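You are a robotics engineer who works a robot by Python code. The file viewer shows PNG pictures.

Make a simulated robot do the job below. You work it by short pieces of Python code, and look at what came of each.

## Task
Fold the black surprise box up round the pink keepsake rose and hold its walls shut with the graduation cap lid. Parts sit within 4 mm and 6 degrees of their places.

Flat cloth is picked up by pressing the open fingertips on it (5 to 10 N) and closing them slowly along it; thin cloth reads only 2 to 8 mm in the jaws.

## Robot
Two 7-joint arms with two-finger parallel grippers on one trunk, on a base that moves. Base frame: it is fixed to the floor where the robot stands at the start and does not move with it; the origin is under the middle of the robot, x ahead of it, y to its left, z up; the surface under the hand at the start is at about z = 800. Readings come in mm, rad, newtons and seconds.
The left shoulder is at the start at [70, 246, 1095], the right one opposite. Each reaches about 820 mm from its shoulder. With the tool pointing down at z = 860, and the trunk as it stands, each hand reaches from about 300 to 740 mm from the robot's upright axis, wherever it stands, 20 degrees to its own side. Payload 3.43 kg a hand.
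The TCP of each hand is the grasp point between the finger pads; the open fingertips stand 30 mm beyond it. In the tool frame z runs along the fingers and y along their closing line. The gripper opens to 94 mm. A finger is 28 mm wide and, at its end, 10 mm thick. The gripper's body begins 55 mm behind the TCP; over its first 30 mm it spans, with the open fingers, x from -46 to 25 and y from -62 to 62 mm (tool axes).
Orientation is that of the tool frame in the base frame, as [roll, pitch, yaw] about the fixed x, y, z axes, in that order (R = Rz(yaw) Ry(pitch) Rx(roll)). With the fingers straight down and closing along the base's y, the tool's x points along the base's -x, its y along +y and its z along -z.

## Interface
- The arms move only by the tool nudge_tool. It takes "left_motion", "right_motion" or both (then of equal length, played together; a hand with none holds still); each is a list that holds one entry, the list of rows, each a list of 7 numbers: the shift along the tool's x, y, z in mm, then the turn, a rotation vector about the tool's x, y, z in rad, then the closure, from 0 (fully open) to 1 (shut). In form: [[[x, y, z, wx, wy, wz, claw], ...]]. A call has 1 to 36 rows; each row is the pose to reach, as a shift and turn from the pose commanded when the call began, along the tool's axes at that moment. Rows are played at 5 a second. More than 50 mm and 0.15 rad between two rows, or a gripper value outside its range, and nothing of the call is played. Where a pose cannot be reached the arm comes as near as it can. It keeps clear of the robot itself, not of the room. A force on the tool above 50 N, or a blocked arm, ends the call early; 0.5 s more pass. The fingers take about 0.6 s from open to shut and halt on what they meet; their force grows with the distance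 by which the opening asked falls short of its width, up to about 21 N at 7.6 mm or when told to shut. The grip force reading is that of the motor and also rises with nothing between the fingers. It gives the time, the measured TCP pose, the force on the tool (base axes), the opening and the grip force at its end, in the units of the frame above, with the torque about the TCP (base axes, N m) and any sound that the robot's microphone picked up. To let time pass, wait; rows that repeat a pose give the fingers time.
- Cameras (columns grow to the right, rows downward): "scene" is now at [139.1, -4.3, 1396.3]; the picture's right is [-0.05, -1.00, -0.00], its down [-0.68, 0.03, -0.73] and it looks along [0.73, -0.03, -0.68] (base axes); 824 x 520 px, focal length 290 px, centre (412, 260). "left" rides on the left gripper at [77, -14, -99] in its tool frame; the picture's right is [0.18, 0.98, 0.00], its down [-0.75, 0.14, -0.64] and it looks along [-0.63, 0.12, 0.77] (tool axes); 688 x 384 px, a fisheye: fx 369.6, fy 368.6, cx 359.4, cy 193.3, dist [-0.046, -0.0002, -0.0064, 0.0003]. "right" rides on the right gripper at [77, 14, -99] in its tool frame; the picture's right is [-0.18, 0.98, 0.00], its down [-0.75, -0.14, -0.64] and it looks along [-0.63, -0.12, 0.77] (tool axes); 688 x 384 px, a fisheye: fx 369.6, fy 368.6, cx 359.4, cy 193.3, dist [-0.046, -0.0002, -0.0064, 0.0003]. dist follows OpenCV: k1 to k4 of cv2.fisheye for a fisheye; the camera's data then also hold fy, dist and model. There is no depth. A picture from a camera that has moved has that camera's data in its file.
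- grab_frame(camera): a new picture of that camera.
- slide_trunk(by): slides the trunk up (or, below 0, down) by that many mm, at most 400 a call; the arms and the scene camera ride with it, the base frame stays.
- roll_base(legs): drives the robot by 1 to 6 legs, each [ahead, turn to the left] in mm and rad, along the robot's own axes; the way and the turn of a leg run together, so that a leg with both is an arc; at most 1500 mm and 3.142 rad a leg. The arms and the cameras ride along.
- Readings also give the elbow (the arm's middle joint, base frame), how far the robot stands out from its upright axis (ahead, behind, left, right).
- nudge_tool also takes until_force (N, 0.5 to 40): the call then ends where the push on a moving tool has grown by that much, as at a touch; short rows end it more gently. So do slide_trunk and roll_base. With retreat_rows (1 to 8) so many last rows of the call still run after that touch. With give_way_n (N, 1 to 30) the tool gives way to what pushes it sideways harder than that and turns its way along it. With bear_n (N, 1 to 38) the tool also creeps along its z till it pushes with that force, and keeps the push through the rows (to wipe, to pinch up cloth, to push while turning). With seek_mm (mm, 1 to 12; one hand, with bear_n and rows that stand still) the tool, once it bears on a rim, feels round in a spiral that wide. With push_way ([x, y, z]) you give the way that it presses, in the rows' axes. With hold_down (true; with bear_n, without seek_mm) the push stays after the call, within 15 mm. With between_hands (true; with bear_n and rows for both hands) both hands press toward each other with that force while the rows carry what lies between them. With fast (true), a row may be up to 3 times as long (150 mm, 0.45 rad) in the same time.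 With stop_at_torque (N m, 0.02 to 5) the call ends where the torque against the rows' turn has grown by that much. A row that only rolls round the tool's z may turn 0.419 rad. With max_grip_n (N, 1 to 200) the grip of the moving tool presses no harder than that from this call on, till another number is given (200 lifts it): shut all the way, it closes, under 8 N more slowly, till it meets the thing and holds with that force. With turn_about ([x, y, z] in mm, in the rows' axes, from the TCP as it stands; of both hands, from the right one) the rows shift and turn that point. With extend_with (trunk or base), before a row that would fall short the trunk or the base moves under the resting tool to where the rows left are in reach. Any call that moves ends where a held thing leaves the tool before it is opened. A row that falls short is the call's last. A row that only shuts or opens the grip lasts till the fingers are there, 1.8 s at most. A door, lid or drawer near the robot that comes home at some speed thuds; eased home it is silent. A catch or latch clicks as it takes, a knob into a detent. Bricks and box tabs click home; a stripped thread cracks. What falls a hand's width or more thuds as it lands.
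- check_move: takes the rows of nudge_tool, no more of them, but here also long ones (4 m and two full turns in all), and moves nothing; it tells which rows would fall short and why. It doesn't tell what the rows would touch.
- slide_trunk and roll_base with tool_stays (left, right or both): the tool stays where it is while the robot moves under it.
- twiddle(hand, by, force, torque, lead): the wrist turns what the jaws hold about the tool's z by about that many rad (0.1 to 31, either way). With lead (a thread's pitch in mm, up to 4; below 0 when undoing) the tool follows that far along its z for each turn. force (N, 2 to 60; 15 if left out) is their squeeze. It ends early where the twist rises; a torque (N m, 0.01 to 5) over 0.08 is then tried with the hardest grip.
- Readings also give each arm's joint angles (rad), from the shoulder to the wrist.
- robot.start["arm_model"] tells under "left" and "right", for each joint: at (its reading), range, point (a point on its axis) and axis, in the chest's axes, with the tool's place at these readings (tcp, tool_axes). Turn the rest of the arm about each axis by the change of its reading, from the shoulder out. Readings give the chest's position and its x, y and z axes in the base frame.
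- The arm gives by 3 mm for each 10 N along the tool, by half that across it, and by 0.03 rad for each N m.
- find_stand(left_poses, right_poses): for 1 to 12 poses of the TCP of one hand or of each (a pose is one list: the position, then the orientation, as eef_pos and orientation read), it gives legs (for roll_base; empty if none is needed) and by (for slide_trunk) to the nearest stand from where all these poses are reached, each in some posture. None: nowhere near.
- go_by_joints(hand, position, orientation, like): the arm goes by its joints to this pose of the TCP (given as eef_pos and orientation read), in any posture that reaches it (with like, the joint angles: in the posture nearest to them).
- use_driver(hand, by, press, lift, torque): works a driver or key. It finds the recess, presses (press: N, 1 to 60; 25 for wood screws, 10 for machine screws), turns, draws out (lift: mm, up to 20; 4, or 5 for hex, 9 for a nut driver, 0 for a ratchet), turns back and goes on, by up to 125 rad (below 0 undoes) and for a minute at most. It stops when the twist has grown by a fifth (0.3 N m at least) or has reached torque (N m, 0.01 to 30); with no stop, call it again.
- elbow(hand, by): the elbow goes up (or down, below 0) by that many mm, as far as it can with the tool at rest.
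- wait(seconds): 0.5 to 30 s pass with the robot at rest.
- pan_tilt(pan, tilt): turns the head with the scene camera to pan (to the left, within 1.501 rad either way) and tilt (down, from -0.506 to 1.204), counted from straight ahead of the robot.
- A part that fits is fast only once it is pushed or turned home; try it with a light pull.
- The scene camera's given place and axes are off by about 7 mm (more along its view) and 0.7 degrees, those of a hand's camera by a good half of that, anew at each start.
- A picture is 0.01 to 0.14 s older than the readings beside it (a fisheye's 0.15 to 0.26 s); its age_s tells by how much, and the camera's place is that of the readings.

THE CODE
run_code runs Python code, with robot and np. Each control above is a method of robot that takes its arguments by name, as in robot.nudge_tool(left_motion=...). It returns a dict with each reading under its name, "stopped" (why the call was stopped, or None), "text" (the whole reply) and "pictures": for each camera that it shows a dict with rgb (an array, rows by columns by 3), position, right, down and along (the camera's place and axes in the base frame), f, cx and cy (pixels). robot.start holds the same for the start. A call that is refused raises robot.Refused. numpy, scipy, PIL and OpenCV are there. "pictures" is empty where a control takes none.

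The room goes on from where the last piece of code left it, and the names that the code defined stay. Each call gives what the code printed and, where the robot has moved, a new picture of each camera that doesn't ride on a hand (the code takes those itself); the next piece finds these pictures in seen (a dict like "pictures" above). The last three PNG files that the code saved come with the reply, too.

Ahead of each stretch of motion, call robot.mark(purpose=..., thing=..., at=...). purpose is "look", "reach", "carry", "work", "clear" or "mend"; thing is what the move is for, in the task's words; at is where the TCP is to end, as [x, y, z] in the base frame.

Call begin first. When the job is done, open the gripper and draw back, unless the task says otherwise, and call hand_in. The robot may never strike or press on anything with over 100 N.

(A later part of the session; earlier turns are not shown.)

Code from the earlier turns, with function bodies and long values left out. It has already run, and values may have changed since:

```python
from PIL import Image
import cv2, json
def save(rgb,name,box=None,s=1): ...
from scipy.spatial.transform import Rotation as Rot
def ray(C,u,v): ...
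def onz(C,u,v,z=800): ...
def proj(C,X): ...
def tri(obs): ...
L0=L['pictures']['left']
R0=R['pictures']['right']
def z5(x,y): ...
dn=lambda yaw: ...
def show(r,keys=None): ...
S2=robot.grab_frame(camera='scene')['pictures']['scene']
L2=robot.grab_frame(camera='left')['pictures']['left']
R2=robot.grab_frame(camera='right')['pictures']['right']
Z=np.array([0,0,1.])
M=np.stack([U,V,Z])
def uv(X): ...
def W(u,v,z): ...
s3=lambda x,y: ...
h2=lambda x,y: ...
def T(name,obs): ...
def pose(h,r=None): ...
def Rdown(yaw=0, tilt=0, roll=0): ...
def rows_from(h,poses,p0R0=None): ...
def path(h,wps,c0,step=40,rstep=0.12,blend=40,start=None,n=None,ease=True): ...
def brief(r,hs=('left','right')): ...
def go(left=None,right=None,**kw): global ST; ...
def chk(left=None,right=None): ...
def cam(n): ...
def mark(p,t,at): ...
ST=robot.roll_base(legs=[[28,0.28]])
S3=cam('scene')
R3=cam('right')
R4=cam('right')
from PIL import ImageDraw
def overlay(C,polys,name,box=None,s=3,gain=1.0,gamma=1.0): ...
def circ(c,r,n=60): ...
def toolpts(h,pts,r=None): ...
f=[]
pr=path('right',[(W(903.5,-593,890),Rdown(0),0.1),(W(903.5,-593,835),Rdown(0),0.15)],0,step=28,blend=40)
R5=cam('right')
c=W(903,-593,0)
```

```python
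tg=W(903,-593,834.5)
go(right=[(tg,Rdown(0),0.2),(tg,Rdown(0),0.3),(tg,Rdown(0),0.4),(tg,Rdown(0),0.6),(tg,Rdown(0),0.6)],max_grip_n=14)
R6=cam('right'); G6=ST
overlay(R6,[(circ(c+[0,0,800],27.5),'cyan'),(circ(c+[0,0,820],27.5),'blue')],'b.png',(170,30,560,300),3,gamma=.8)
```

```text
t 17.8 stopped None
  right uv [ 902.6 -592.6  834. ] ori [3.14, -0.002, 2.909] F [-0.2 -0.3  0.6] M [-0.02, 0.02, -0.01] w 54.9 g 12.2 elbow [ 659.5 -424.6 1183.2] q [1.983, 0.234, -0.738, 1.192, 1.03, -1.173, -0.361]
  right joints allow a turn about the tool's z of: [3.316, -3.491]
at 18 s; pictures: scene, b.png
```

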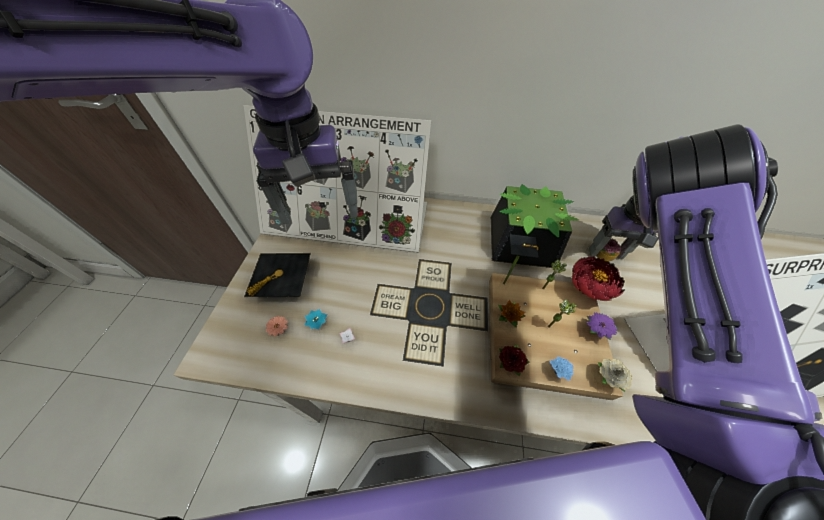

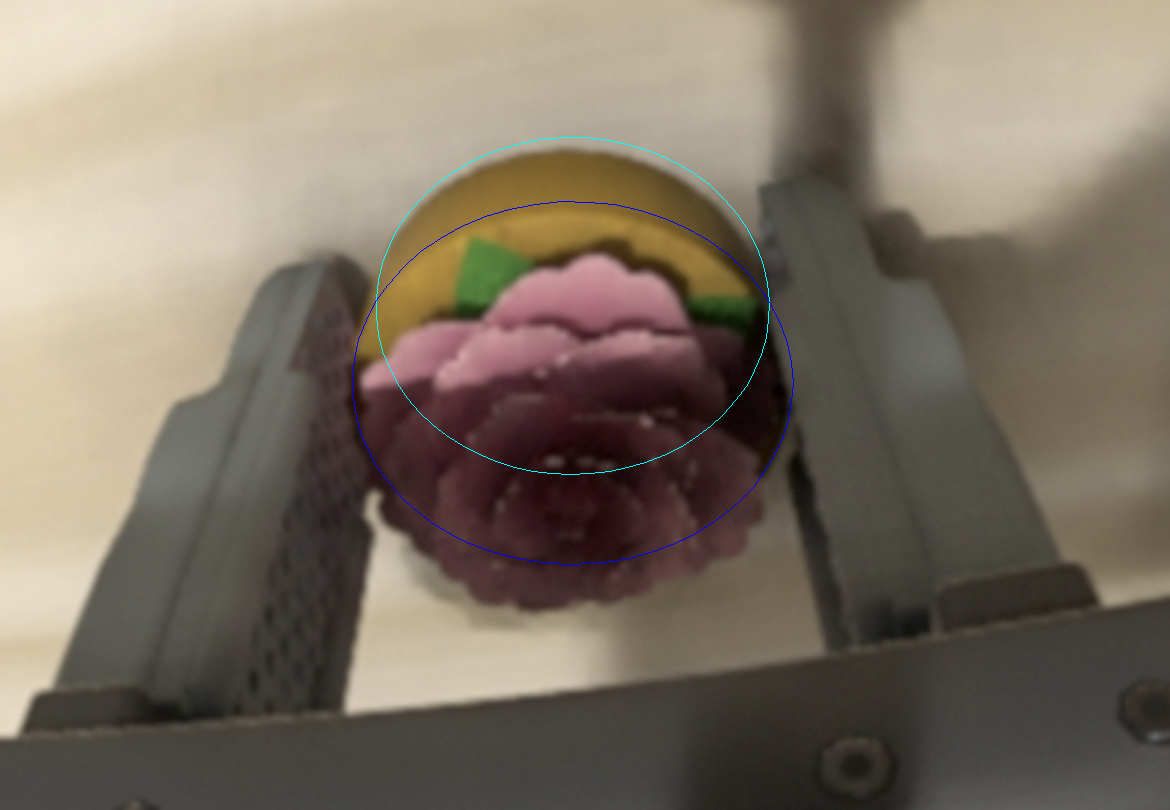

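```python
mark('carry','pink keepsake rose',W(684,-168,837))
pr=path('right',[(W(900,-592,1035),Rdown(0),0.6),(W(690,-200,1040),Rdown(0),0.6),(W(670,-168,985),Rdown(0),0.6),(W(672,-168,915),Rdown(0),0.6)],0.6,step=40,blend=90)
print(len(pr)); 
for p,_,_ in pr: print(uv(p),end=' ')
chk(right=pr)
go(right=pr)
R7=cam('right'); G7=ST
save(R7['rgb'],'r.png',s=2)
```

```text
22
[ 902.4 -592.6  849.5] [ 902.  -592.5  880.5] [ 901.5 -592.3  919.2] [ 901.  -592.2  957.9] [ 900.4 -591.9  996.4] [ 894.7 -581.9 1024. ] [ 881.4 -557.3 1035.2] [ 863.2 -523.3 1035.9] [ 844.9 -489.2 1036.3] [ 826.6 -455.1 1036.7] [ 808.3 -420.9 1037.2] [ 790.1 -386.8 1037.6] [ 771.8 -352.6 1038.1] [ 753.5 -318.5 1038.5] [ 735.2 -284.3 1038.9] [ 716.9 -250.2 1039.4] [ 699.3 -217.7 1036.4] [ 684.4 -191.5 1020.3] [ 674.8 -175.4  989.8] [ 671.2 -168.5  953.5] [ 671.7 -168.   926.6] [ 672. -168.  915.] every row is in reach
t 25.1 stopped None
  right uv [ 671.4 -167.4  911. ] ori [-3.141, 0.003, 2.909] F [-0.7  0.3 -0.4] M [-0.03, 0.02, 0.01] w 54.8 g 12.5 elbow [ 614.  -454.3 1267.5] q [2.334, 0.445, 0.817, 2.051, -0.723, -1.185, 1.799]
  right joints allow a turn about the tool's z of: [2.269, -5.76]
at 25 s; pictures: scene, r.png
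```

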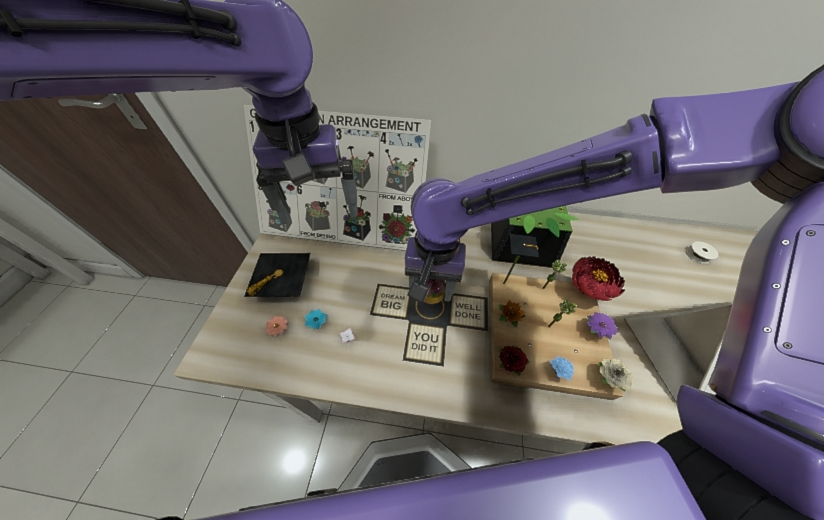

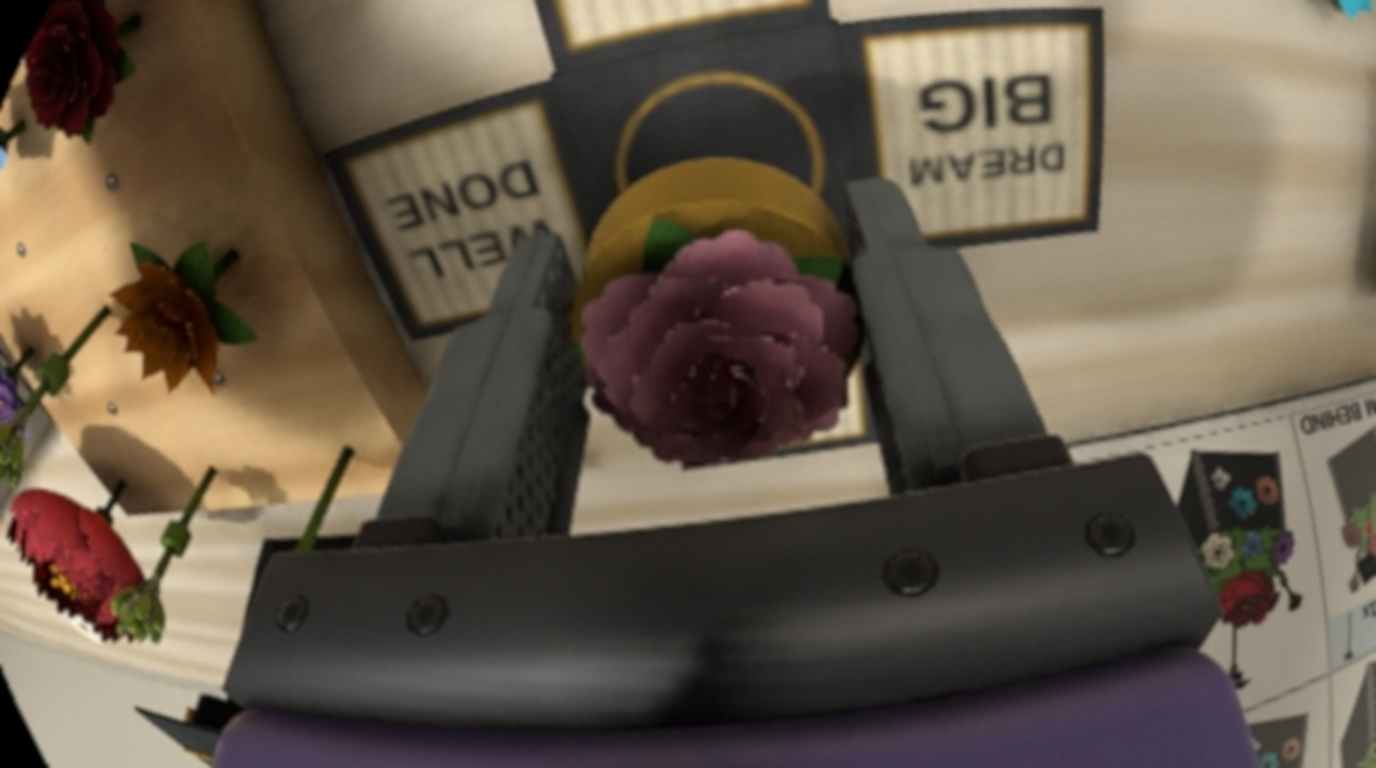

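```python
def rect(C,cu,cv,half,z,ppm=4,gamma=.7,name=None,grid=10,marks=()):
    n=int(2*half*ppm); a=(np.arange(n)+.5)/ppm-half
    vv,uu=np.meshgrid(cv-a,cu-a)
    X=np.stack([uu.ravel(),vv.ravel(),np.full(n*n,z)],1)@M
    q=proj(C,X).astype(np.float32)
    im=cv2.remap(np.asarray(C['rgb']).astype(np.uint8),q[:,0].reshape(n,n),q[:,1].reshape(n,n),cv2.INTER_CUBIC)
    if name:
        I=Image.fromarray(((im/255.)**gamma*255).astype(np.uint8));d=ImageDraw.Draw(I)
        px=lambda u,v:((cv+half-v)*ppm-.5,(cu+half-u)*ppm-.5)
        for g in range(int(np.ceil((cu-half)/grid))*grid,int(cu+half),grid):
            y=px(g,0)[1]; d.line([(0,y),(12,y)],fill='red'); d.text((14,y-5),str(g),fill='red')
        for g in range(int(np.ceil((cv-half)/grid))*grid,int(cv+half),grid):
            x=px(0,g)[0]; d.line([(x,0),(x,12)],fill='red'); d.text((x-10,14),str(g),fill='red')
        for pl,col in marks: d.line([px(p[0],p[1]) for p in pl],fill=col)
        I.save(name)
    return im
def sample(C,X):
    q=proj(C,X).astype(np.float32)
    return cv2.remap(np.asarray(C['rgb']).astype(np.float32),q[:,0][None],q[:,1][None],cv2.INTER_CUBIC)[0]
from scipy.optimize import least_squares
def fitring(C,c0,z,angs,r0=30,w=6):
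    pts=[]
    for a in angs:
        rr=np.linspace(r0-w,r0+w,61); Q=np.stack([c0[0]+rr*np.cos(a),c0[1]+rr*np.sin(a),np.full(61,z)],1)
        s_=sample(C,Q@M); g=s_[:,0]-s_[:,2]; g=np.clip(g-g.max()*.5,0,None); pts.append((Q[:,:2]*g[:,None]).sum(0)/g.sum())
    pts=np.array(pts); f=least_squares(lambda x:np.hypot(*(pts-x[:2]).T)-x[2],[*c0,r0],loss='soft_l1',f_scale=.3); return f.x,np.std(f.fun)
print(fitring(R7,(684,-168),802,np.radians(np.linspace(100,260,40))))
for C in (S2,S3,L0): print(fitring(C,(684,-168),802,np.radians(np.linspace(0,355,72)),w=9))
rect(R7,684,-168,140,802,4,name='a.png',grid=20)
```

```text
(array([ 681.8, -171.7,   30.1]), np.float64(1.1806749609318128))
(array([ 691.9, -167.2,   30.5]), np.float64(0.2857776765909111))
(array([ 689.7, -167.5,   30.6]), np.float64(0.12352414740101358))
(array([ 686.9, -171.6,   30.1]), np.float64(0.16283132653628493))
at 25 s; pictures: a.png
```

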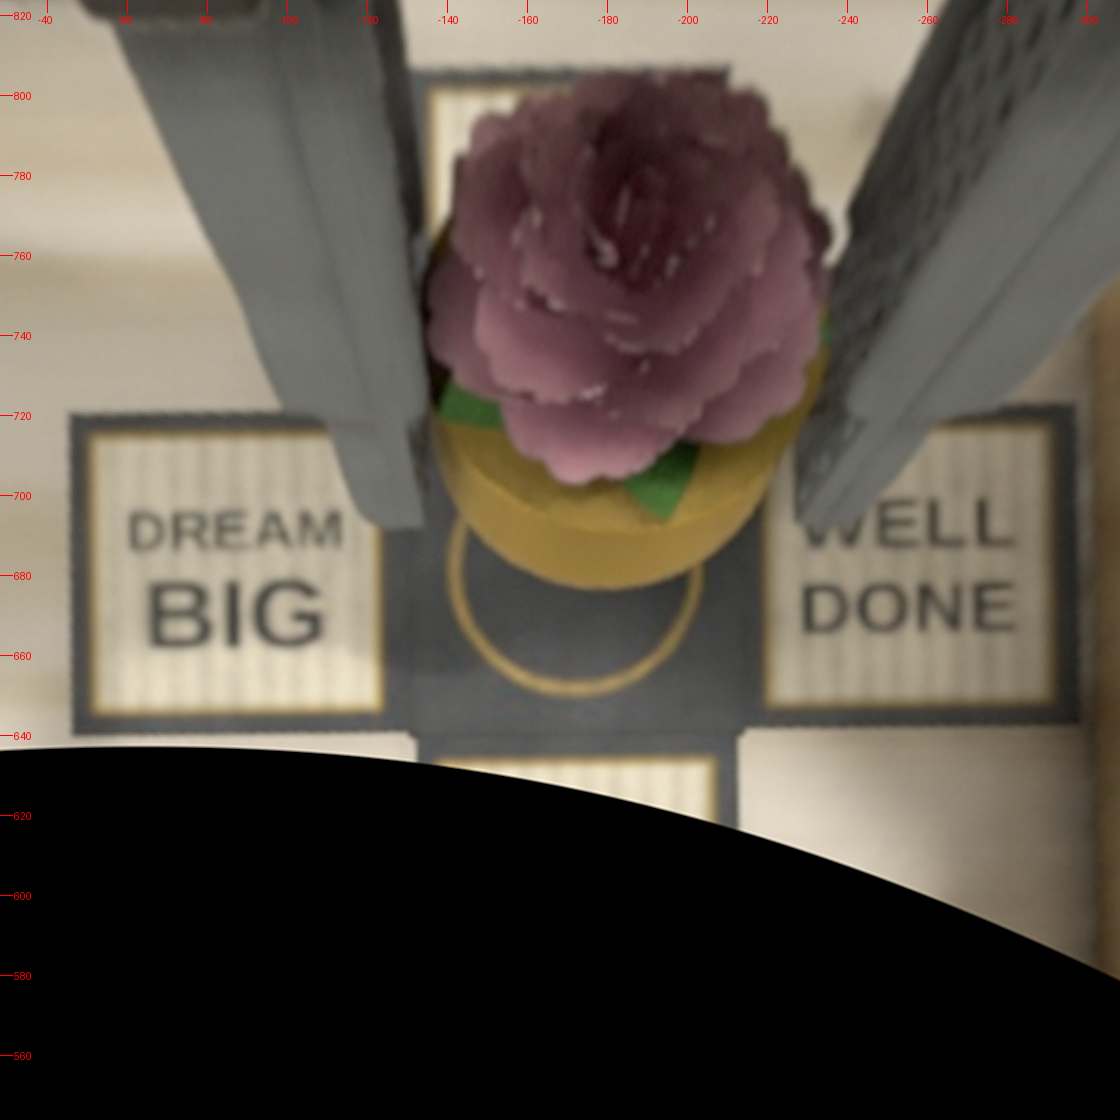

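```python
BC=np.array([681.7,-171.8]); 
def potpolys(r,off=(-1.8,0.0),rad=27.6):
    p,Rq=pose('right',r); out=[]
    for zz,col in((34,'cyan'),(14,'blue')):
        out.append(([p+Rq.apply([off[0]+rad*np.cos(a),off[1]+rad*np.sin(a),zz]) for a in np.linspace(0,2*np.pi,60)],col))
    return out
overlay(R7,potpolys(G7),'a.png',(270,50,450,240),5)
pr=path('right',[(W(679.8,-171.8,870),Rdown(0),0.6),(W(679.8,-171.8,845),Rdown(0),0.6)],0.6,step=22,blend=20)
go(right=pr)
R8=cam('right');G8=ST
print(fitring(R8,BC,802,np.radians(np.linspace(125,235,30)),w=2.5))
overlay(R8,potpolys(G8)+[(circ(W(*BC,802),30.1),'red')],'b.png',(200,0,520,200),4)
```

```text
t 26.9 stopped None
  right uv [ 677.9 -171.1  846.4] ori [-3.141, 0.003, 2.909] F [ 0.8 -0.1  0.3] M [-0.02, -0.01, -0.04] w 54.8 g 12.2 elbow [ 638.7 -436.4 1239.5] q [2.203, 0.393, 0.742, 2.014, -0.894, -1.035, 1.794]
  right joints allow a turn about the tool's z of: [2.094, -5.236]
(array([ 683.9, -170.9,   30.4]), np.float64(0.08955393535959072))
at 27 s; pictures: scene, a.png, b.png
```

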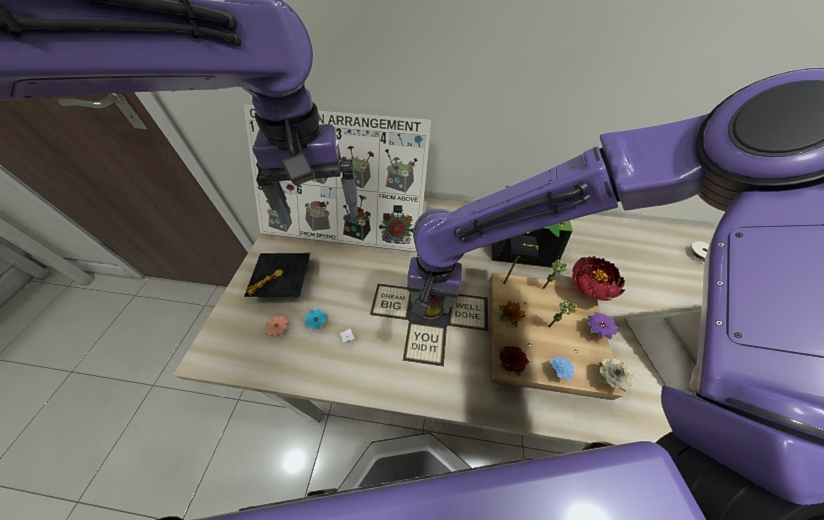

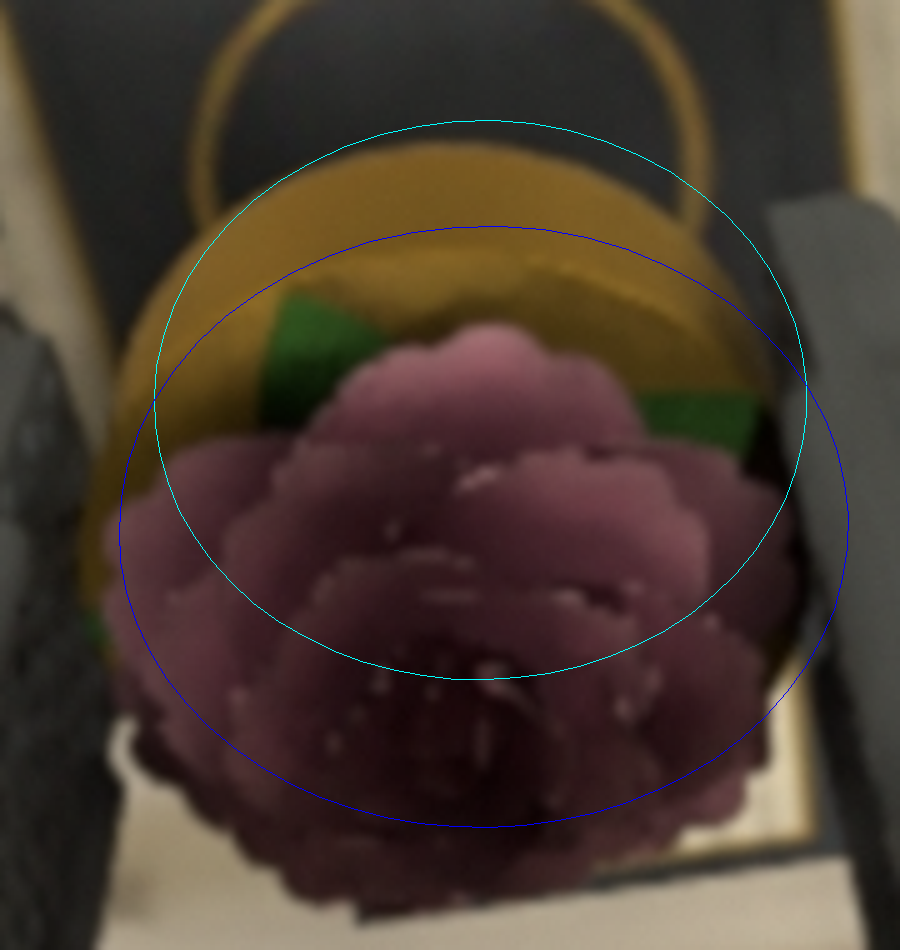

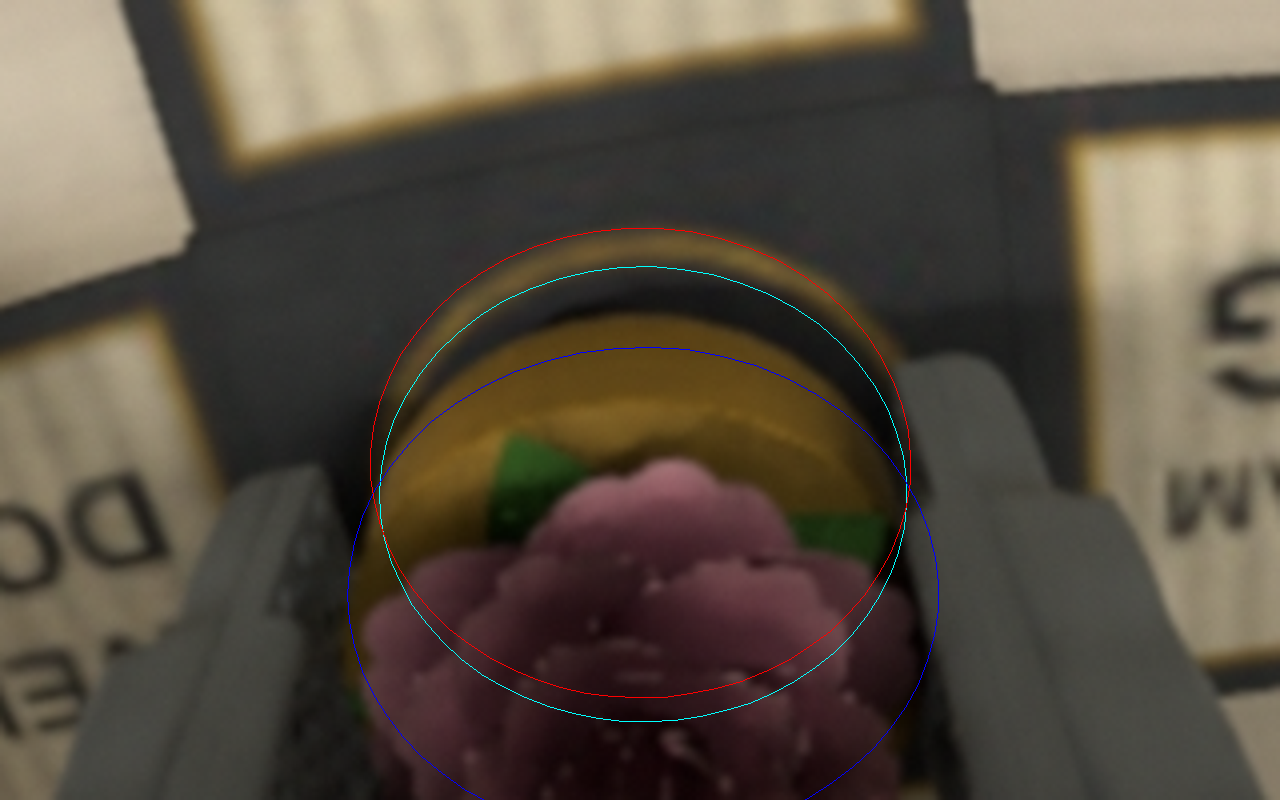

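```python
np.set_printoptions(precision=2)
def camintool(C,r,h):
    p,Rq=pose(h,r); A=np.stack([C['right'],C['down'],C['along']],1)
    return Rq.inv().apply(np.array(C['position'])-p), np.degrees((Rq.inv()*Rot.from_matrix(A)).as_euler('xyz'))
for nm,C,r_,h in [('R0',R0,robot.start,'right'),('R6',R6,G6,'right'),('R7',R7,G7,'right'),('R8',R8,G8,'right'),('L0',L0,robot.start,'left')]:
    print(nm,*camintool(C,r_,h))
g=robot.grab_frame(camera='right'); print(g.keys()); print(camintool(g['pictures']['right'],G8,'right'))
AM=robot.start['arm_model']
def fk(h,q,r=None,links=False):
    r=r or ST; m=AM[h]; Rq=Rot.identity(); t=np.zeros(3); pts=[]
    for i in range(7):
        a=np.array(m['axis'][i]);a/=np.linalg.norm(a);pt=np.array(m['point'][i]); Ri=Rot.from_rotvec(a*(q[i]-m['at'][i]))
        pts.append(Rq.apply(pt)+t)
        t=Rq.apply(pt-Ri.apply(pt))+t; Rq=Rq*Ri
    A=Rot.from_matrix(np.array(r['chest axes']).T); c_=np.array(r['chest position'])
    p=A.apply(Rq.apply(m['tcp'])+t)+c_; Ro=A*Rq*Rot.from_matrix(np.array(m['tool_axes']).T)
    if links: return p,Ro,A.apply(pts)+c_
    return p,Ro
for r_,C in ((G6,R6),(G7,R7),(G8,R8)):
    p,Ro=fk('right',r_['right_joint angles'],r_); pm,Rm=pose('right',r_)
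    print(uv(p),uv(pm),np.degrees((Rm.inv()*Ro).as_rotvec()),'cam-based',uv(np.array(C['position'])-Rm.apply([77,14,-99])),r_['chest position'],r_['robot x, y, heading'])
```

```text
R0 [ 77.29  14.19 -99.79] [-39.91   0.05 100.67]
R6 [ 77.5   14.11 -98.22] [-39.81  -0.16 100.62]
R7 [ 76.8   12.2  -99.74] [-39.91  -0.07 100.63]
R8 [ 73.36  14.15 -99.83] [-39.94  -0.18 100.65]
L0 [ 78.69 -14.4  -97.96] [-39.9    0.09  79.34]
dict_keys(['stopped', 'text', 'taken', 'pictures'])
(array([ 73.36,  14.15, -99.83]), array([-39.94,  -0.18, 100.65]))
[ 901.32 -592.25  833.82] [ 902.62 -592.6   834.  ] [0.03 0.1  0.01] cam-based [ 902.12 -592.48  833.22] [196.0, -251.2, 1095.8] [195.3, -247.6, 0.054]
[ 671.11 -168.88  912.03] [ 671.39 -167.4   911.  ] [ 0.15 -0.02 -0.07] cam-based [ 671.59 -169.2   911.74] [195.7, -250.6, 1095.7] [195.3, -247.6, 0.054]
[ 680.05 -171.54  847.56] [ 677.92 -171.09  846.4 ] [ 0.01  0.01 -0.03] cam-based [ 681.56 -170.95  847.24] [195.8, -250.7, 1095.4] [195.3, -247.6, 0.054]
at 27 s; pictures: none, as the robot has not moved
```

```python
def edgefit(C,c0,z,angs,r0,w=3,rfix=None,sign=-1):
    pts=[]
    for a in angs:
        rr=np.linspace(r0-w,r0+w,61); Q=np.stack([c0[0]+rr*np.cos(a),c0[1]+rr*np.sin(a),np.full(61,z)],1)
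        s_=sample(C,Q@M); g=cv2.GaussianBlur((s_[:,0]-s_[:,2])[None],(0,0),3)[0]; dg=sign*np.gradient(g); pts.append(Q[np.argmax(dg[4:-4])+4,:2])
    pts=np.array(pts)
    f=least_squares(lambda x:np.hypot(*(pts-x[:2]).T)-(rfix or x[2]),[*c0,r0],loss='soft_l1',f_scale=.3); return f.x,np.std(f.fun)
print('pot',edgefit(R8,(683,-171),813.7,np.radians(np.linspace(125,235,30)),27.6,w=2.5,rfix=27.6))
print('pot at R6',edgefit(R6,(904,-593),800,np.radians(np.linspace(125,235,30)),27.6,w=2.5,rfix=27.6))
rect(R8,682,-172,60,802,8,name='a.png')
```

```text
pot (array([ 684.28, -172.41,   27.6 ]), np.float64(0.08025727527199708))
pot at R6 (array([ 905.03, -594.17,   27.6 ]), np.float64(0.10730047698856905))
at 27 s; pictures: a.png
```

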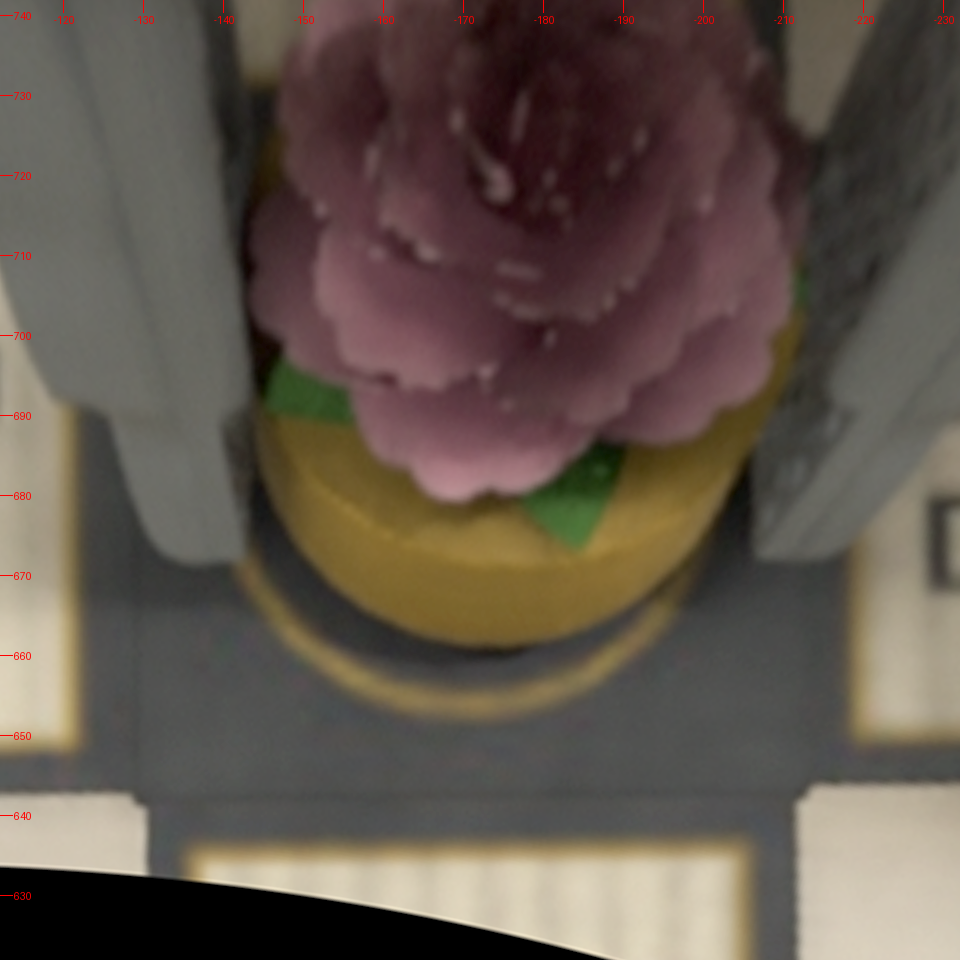

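```python
def rawpose(h,r=None):
    r=r or ST
    return np.array(r[h+'_eef_pos'],float),Rot.from_euler('xyz',r[h+'_orientation'])
CHEST={'chest position':[195.6,-250.6,1095.5],'chest axes':G8['chest axes']}
def pose(h,r=None):
    r=r or ST
    p,Rq=rawpose(h,r); pf,Rf=fk(h,r[h+'_joint angles'],r)
    return 0.45*p+0.55*pf, Rq*Rot.from_rotvec(0.5*(Rq.inv()*Rf).as_rotvec())
def rel(h,ds,c):
    p,Rq=pose(h); cs=c if hasattr(c,'__len__') else [c]*len(ds)
    return [(p+W(*d),Rq,cc) for d,cc in zip(ds,cs)]
go(right=rel('right',[(-.7,1.5,-4),(-.7,1.5,-7),(-.7,1.5,-9),(-.7,1.5,-11),(-.7,1.5,-12.5),(-.7,1.5,-14),(-.7,1.5,-15.5),(-.7,1.5,-17)],0.6),until_force=2.5)
R9=cam('right');G9=ST
print(uv(pose('right')[0]),uv(np.array(R9['position'])-pose('right')[1].apply([77,14,-99])))
print('ring',fitring(R9,BC,802,np.radians(np.linspace(135,225,30)),w=2))
rect(R9,682,-172,60,802,8,name='a.png')
```

```text
t 28.7 stopped stopped in row 7 (right hand): the force on the tool changed by as much as was asked; the commanded pose now lies on the row's line, as far along as the tool got
  right uv [ 678.28 -170.7   836.31] ori [-3.141, 0.001, 2.909] F [ 0.31 -0.03 -0.4 ] M [-0.02, 0.01, -0.02] w 54.8 g 12.4 elbow [ 643.1  -433.63 1233.9 ] q [2.168, 0.387, 0.742, 2.009, -0.934, -1.023, 1.813]
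  right joints allow a turn about the tool's z of: [2.094, -5.236] | stopped in row 7 (right hand): the force on the tool changed by as much as was asked; the commanded pose now lies on the row's line, as far along as the tool got
[ 678.28 -170.7   836.31] [ 679.31 -169.85  835.04]
ring (array([ 683.69, -170.27,   31.  ]), np.float64(0.08924474543509144))
at 29 s; pictures: scene, a.png
```

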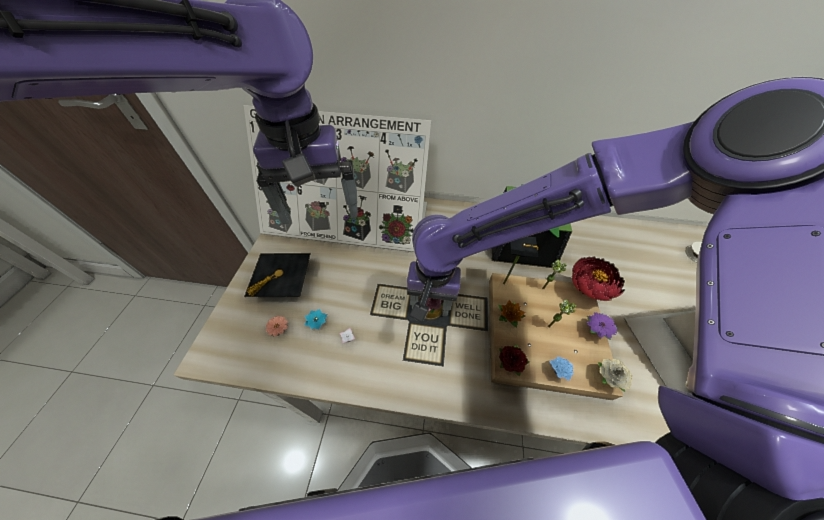

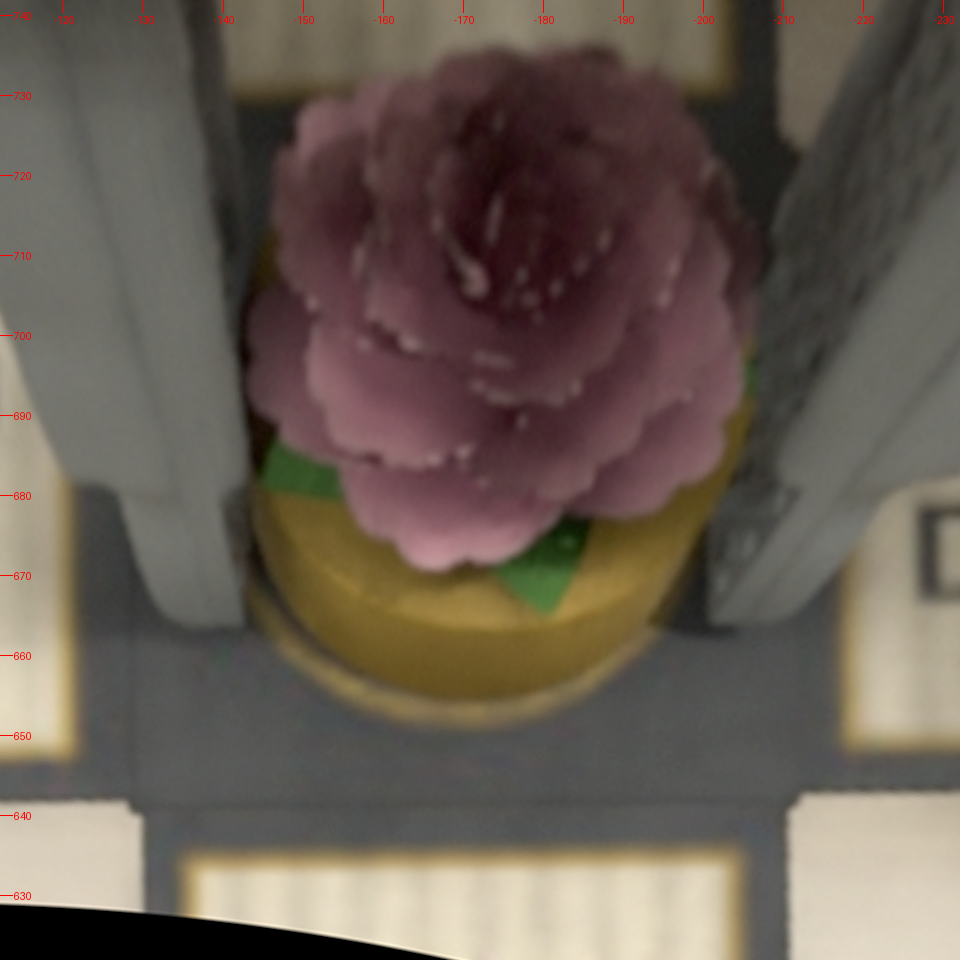

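```python
mark('clear','pink keepsake rose',W(679,-170,845))
go(right=rel('right',[(0,0,0),(0,0,1)],[0.35,0.15]))
BC=np.array([682.5,-169.5]); BY=0.0107
def wallaxes(k):
    a=BY+{'far':0,'left':np.pi/2,'near':np.pi,'right':-np.pi/2}[k]
    n=W(np.cos(a),np.sin(a),0); t=np.cross(Z,n); return n,t
def wp(k,out,z,lat=0):
    n,t=wallaxes(k); return W(*BC,0)+n*(41.5+out)+t*lat+Z*z
mark('reach','surprise box far wall',wp('far',72,830))
pr=path('right',[(W(700,-169,852),Rdown(BY),0),(W(775,-168.5,852),Rdown(BY),0),(wp('far',72,840),Rdown(BY),0)],0.1,step=28,blend=25)
go(right=pr)
R10=cam('right');G10=ST
save(R10['rgb'],'r.png',s=2)
rect(R10,780,-170,70,802,6,name='a.png')
```

```text
t 29.7 stopped None
  right uv [ 677.59 -170.34  836.83] ori [-3.141, 0.001, 2.909] F [-0.42 -0.82 -0.1 ] M [-0.01, -0.01, 0.0] w 79.6 g 0.0 elbow [ 641.25 -434.07 1233.  ] q [2.168, 0.387, 0.744, 2.009, -0.93, -1.025, 1.813]
  right joints allow a turn about the tool's z of: [2.094, -5.236]
t 31.5 stopped None
  right uv [ 796.31 -168.27  839.44] ori [-3.138, -0.004, 2.915] F [ 0.67 -1.08 -0.2 ] M [0.01, 0.03, -0.03] w 93.7 g 0.0 elbow [ 661.08 -427.1  1192.  ] q [2.009, 0.389, 0.789, 1.571, -0.757, -1.203, 1.492]
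  right joints allow a turn about the tool's z of: [2.269, -4.887]
at 32 s; pictures: scene, r.png, a.png
```

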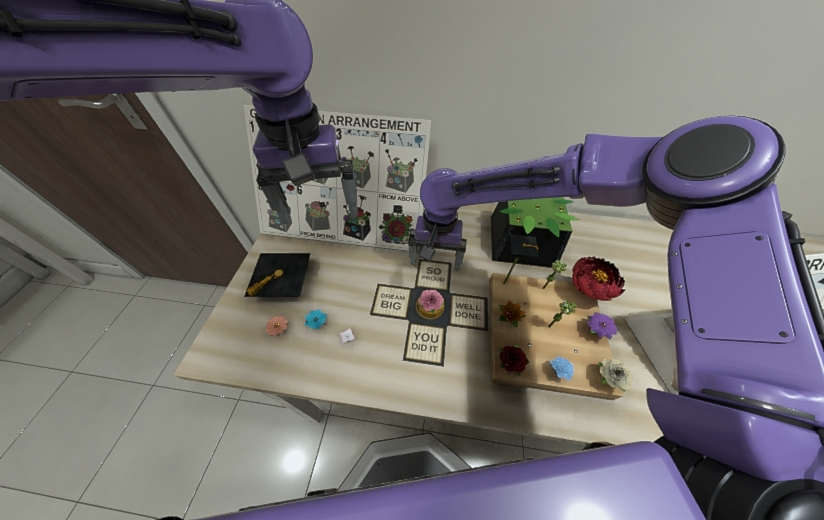

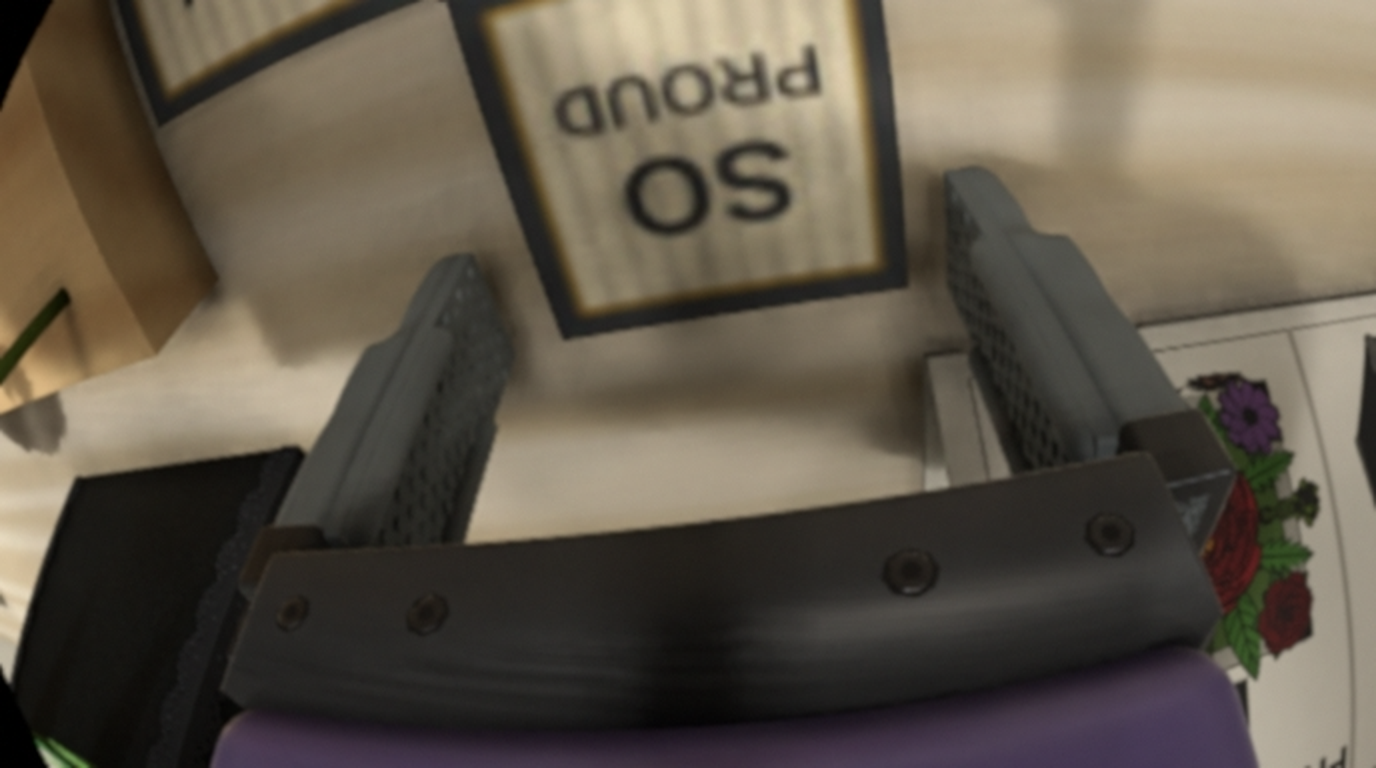

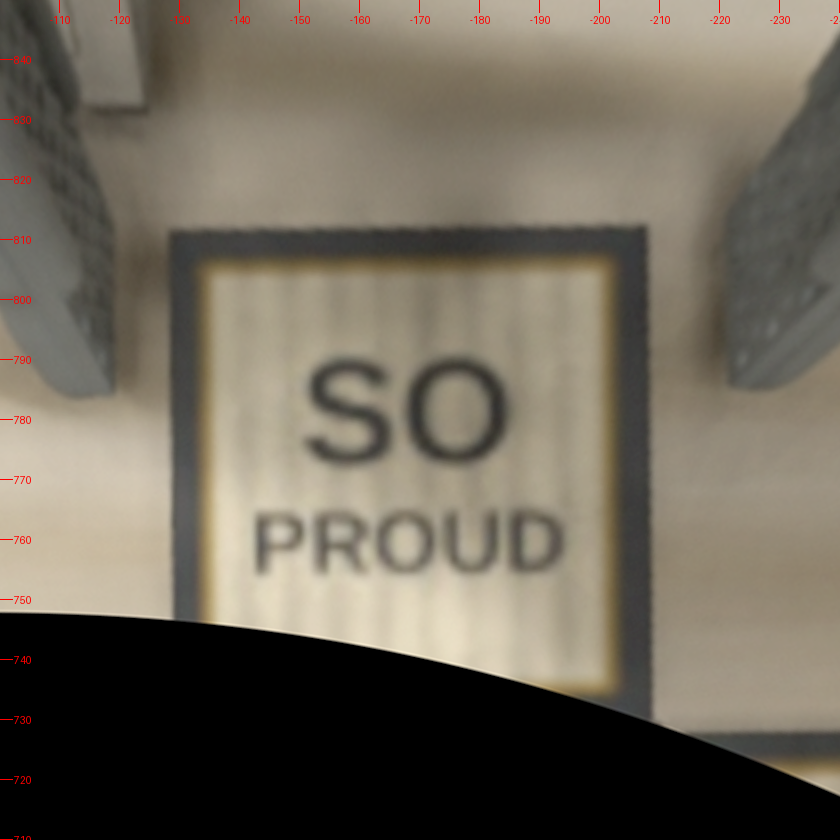

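```python
go(right=rel('right',[(1.5,1,-z) for z in (4,6,7.5,9,10.5,12,13.5,15)],0.0),until_force=3)
G11=ST
go(right=rel('right',[(0,0,0)]*6,[0.05,0.1,0.15,0.2,0.25,0.25]),max_grip_n=7)
R11=cam('right')
save(R11['rgb'],'r.png',(170,30,560,300),s=3)
```

```text
t 33.6 stopped stopped in row 8 (right hand): the force on the tool changed by as much as was asked; the commanded pose now lies on the row's line, as far along as the tool got
  right uv [ 798.9  -168.62  830.65] ori [-3.141, -0.002, 2.915] F [ 0.7  -0.35  1.6 ] M [0.09, -0.06, -0.02] w 93.7 g 0.0 elbow [ 662.85 -425.03 1191.  ] q [1.993, 0.38, 0.777, 1.56, -0.771, -1.176, 1.484]
  right joints allow a turn about the tool's z of: [2.443, -4.887] | stopped in row 8 (right hand): the force on the tool changed by as much as was asked; the commanded pose now lies on the row's line, as far along as the tool got
t 35.4 stopped None
  right uv [ 798.04 -169.14  830.54] ori [-3.141, -0.002, 2.915] F [0.58 0.14 0.5 ] M [0.01, 0.0, 0.01] w 80.9 g 6.5 elbow [ 659.95 -424.08 1186.5 ] q [1.993, 0.382, 0.777, 1.562, -0.771, -1.175, 1.482]
  right joints allow a turn about the tool's z of: [2.443, -4.887]
at 35 s; pictures: scene, r.png
```

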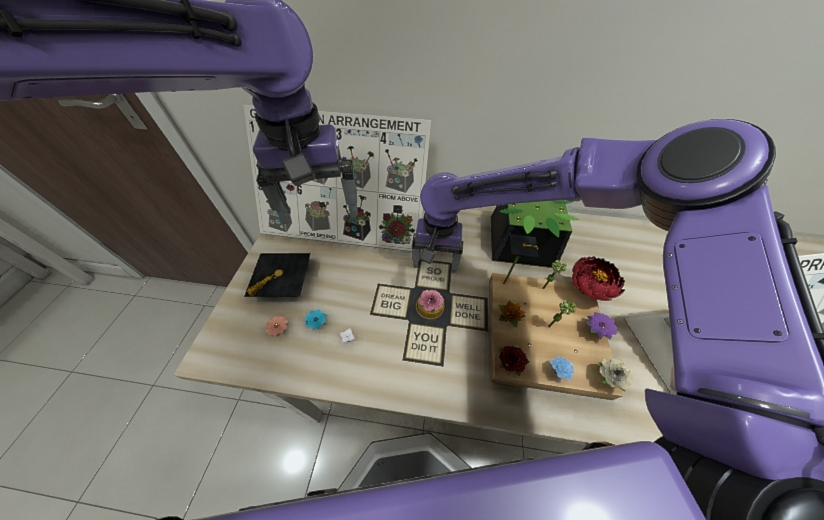

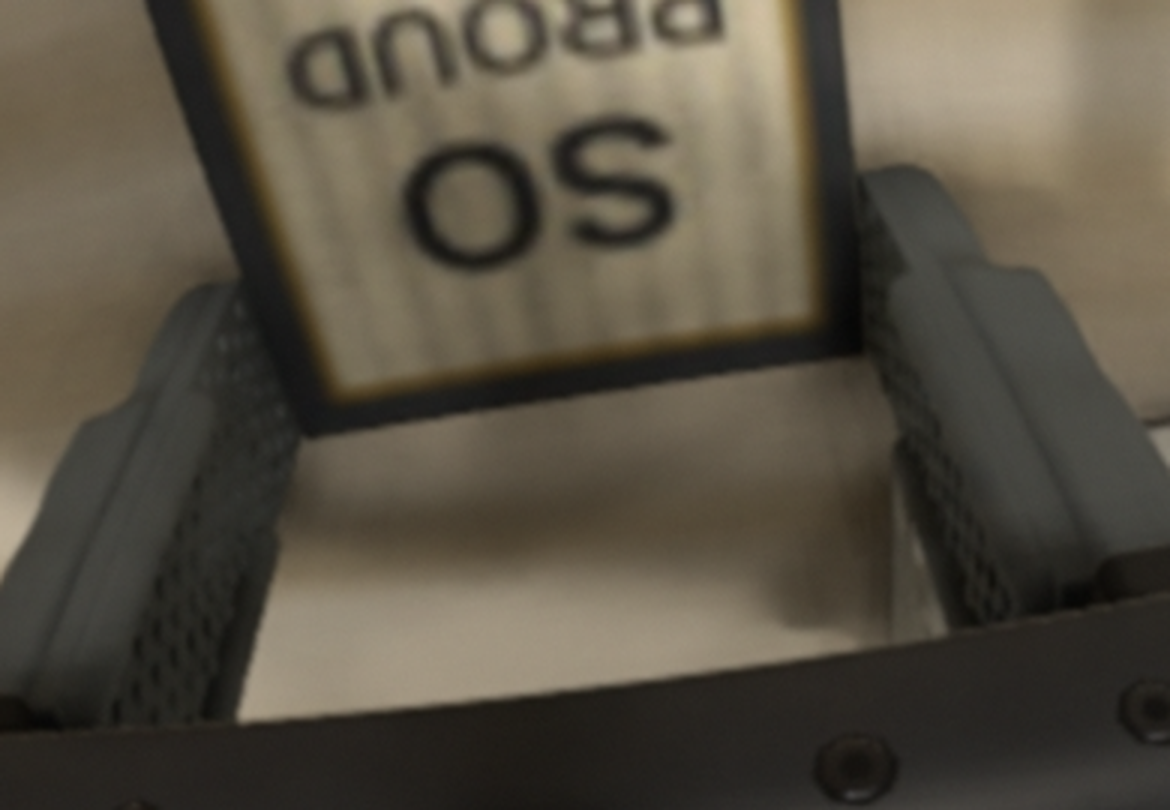

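```python
def arc(k,p0,R0_,hinge,angs,c):
    n,t=wallaxes(k); out=[]
    for a in angs:
        Q=Rot.from_rotvec(-t*np.radians(a)); out.append((hinge+Q.apply(p0-hinge),Q*R0_,c))
    return out
def gos(h,poses,start,**kw):
    global ST
    ST=robot.nudge_tool(**{h+'_motion':[rows_from(h,poses,start)]},**kw); brief(ST,[h]); return ST
p0,Q0=pose('right'); n,t=wallaxes('far'); H=p0-n*70.5-Z*28.8
A=arc('far',p0,Q0,H,[2,6,11,16,20],0.25)
print(uv(A[-1][0]))
mark('work','surprise box far wall',arc('far',p0,Q0,H,[50],0.25)[0][0])
gos('right',A,(p0,Q0)); CMD=A[-1][:2]
R12=cam('right');S12=cam('scene');L12=cam('left')
save(R12['rgb'],'r.png',s=2); save(S12['rgb'],'s.png',(350,200,520,380),6)
```

```text
[ 783.94 -169.29  852.92]
t 37.0 stopped None
  right uv [ 783.99 -167.65  851.55] ori [3.141, 0.344, 2.914] F [-0.16  0.68  0.8 ] M [0.08, 0.1, -0.04] w 80.9 g 5.7 elbow [ 632.43 -409.03 1249.4 ] q [2.225, 0.286, 0.63, 1.868, -1.223, -0.915, 1.894]
  right joints allow a turn about the tool's z of: [1.745, -5.061]
at 37 s; pictures: scene, r.png, s.png
```

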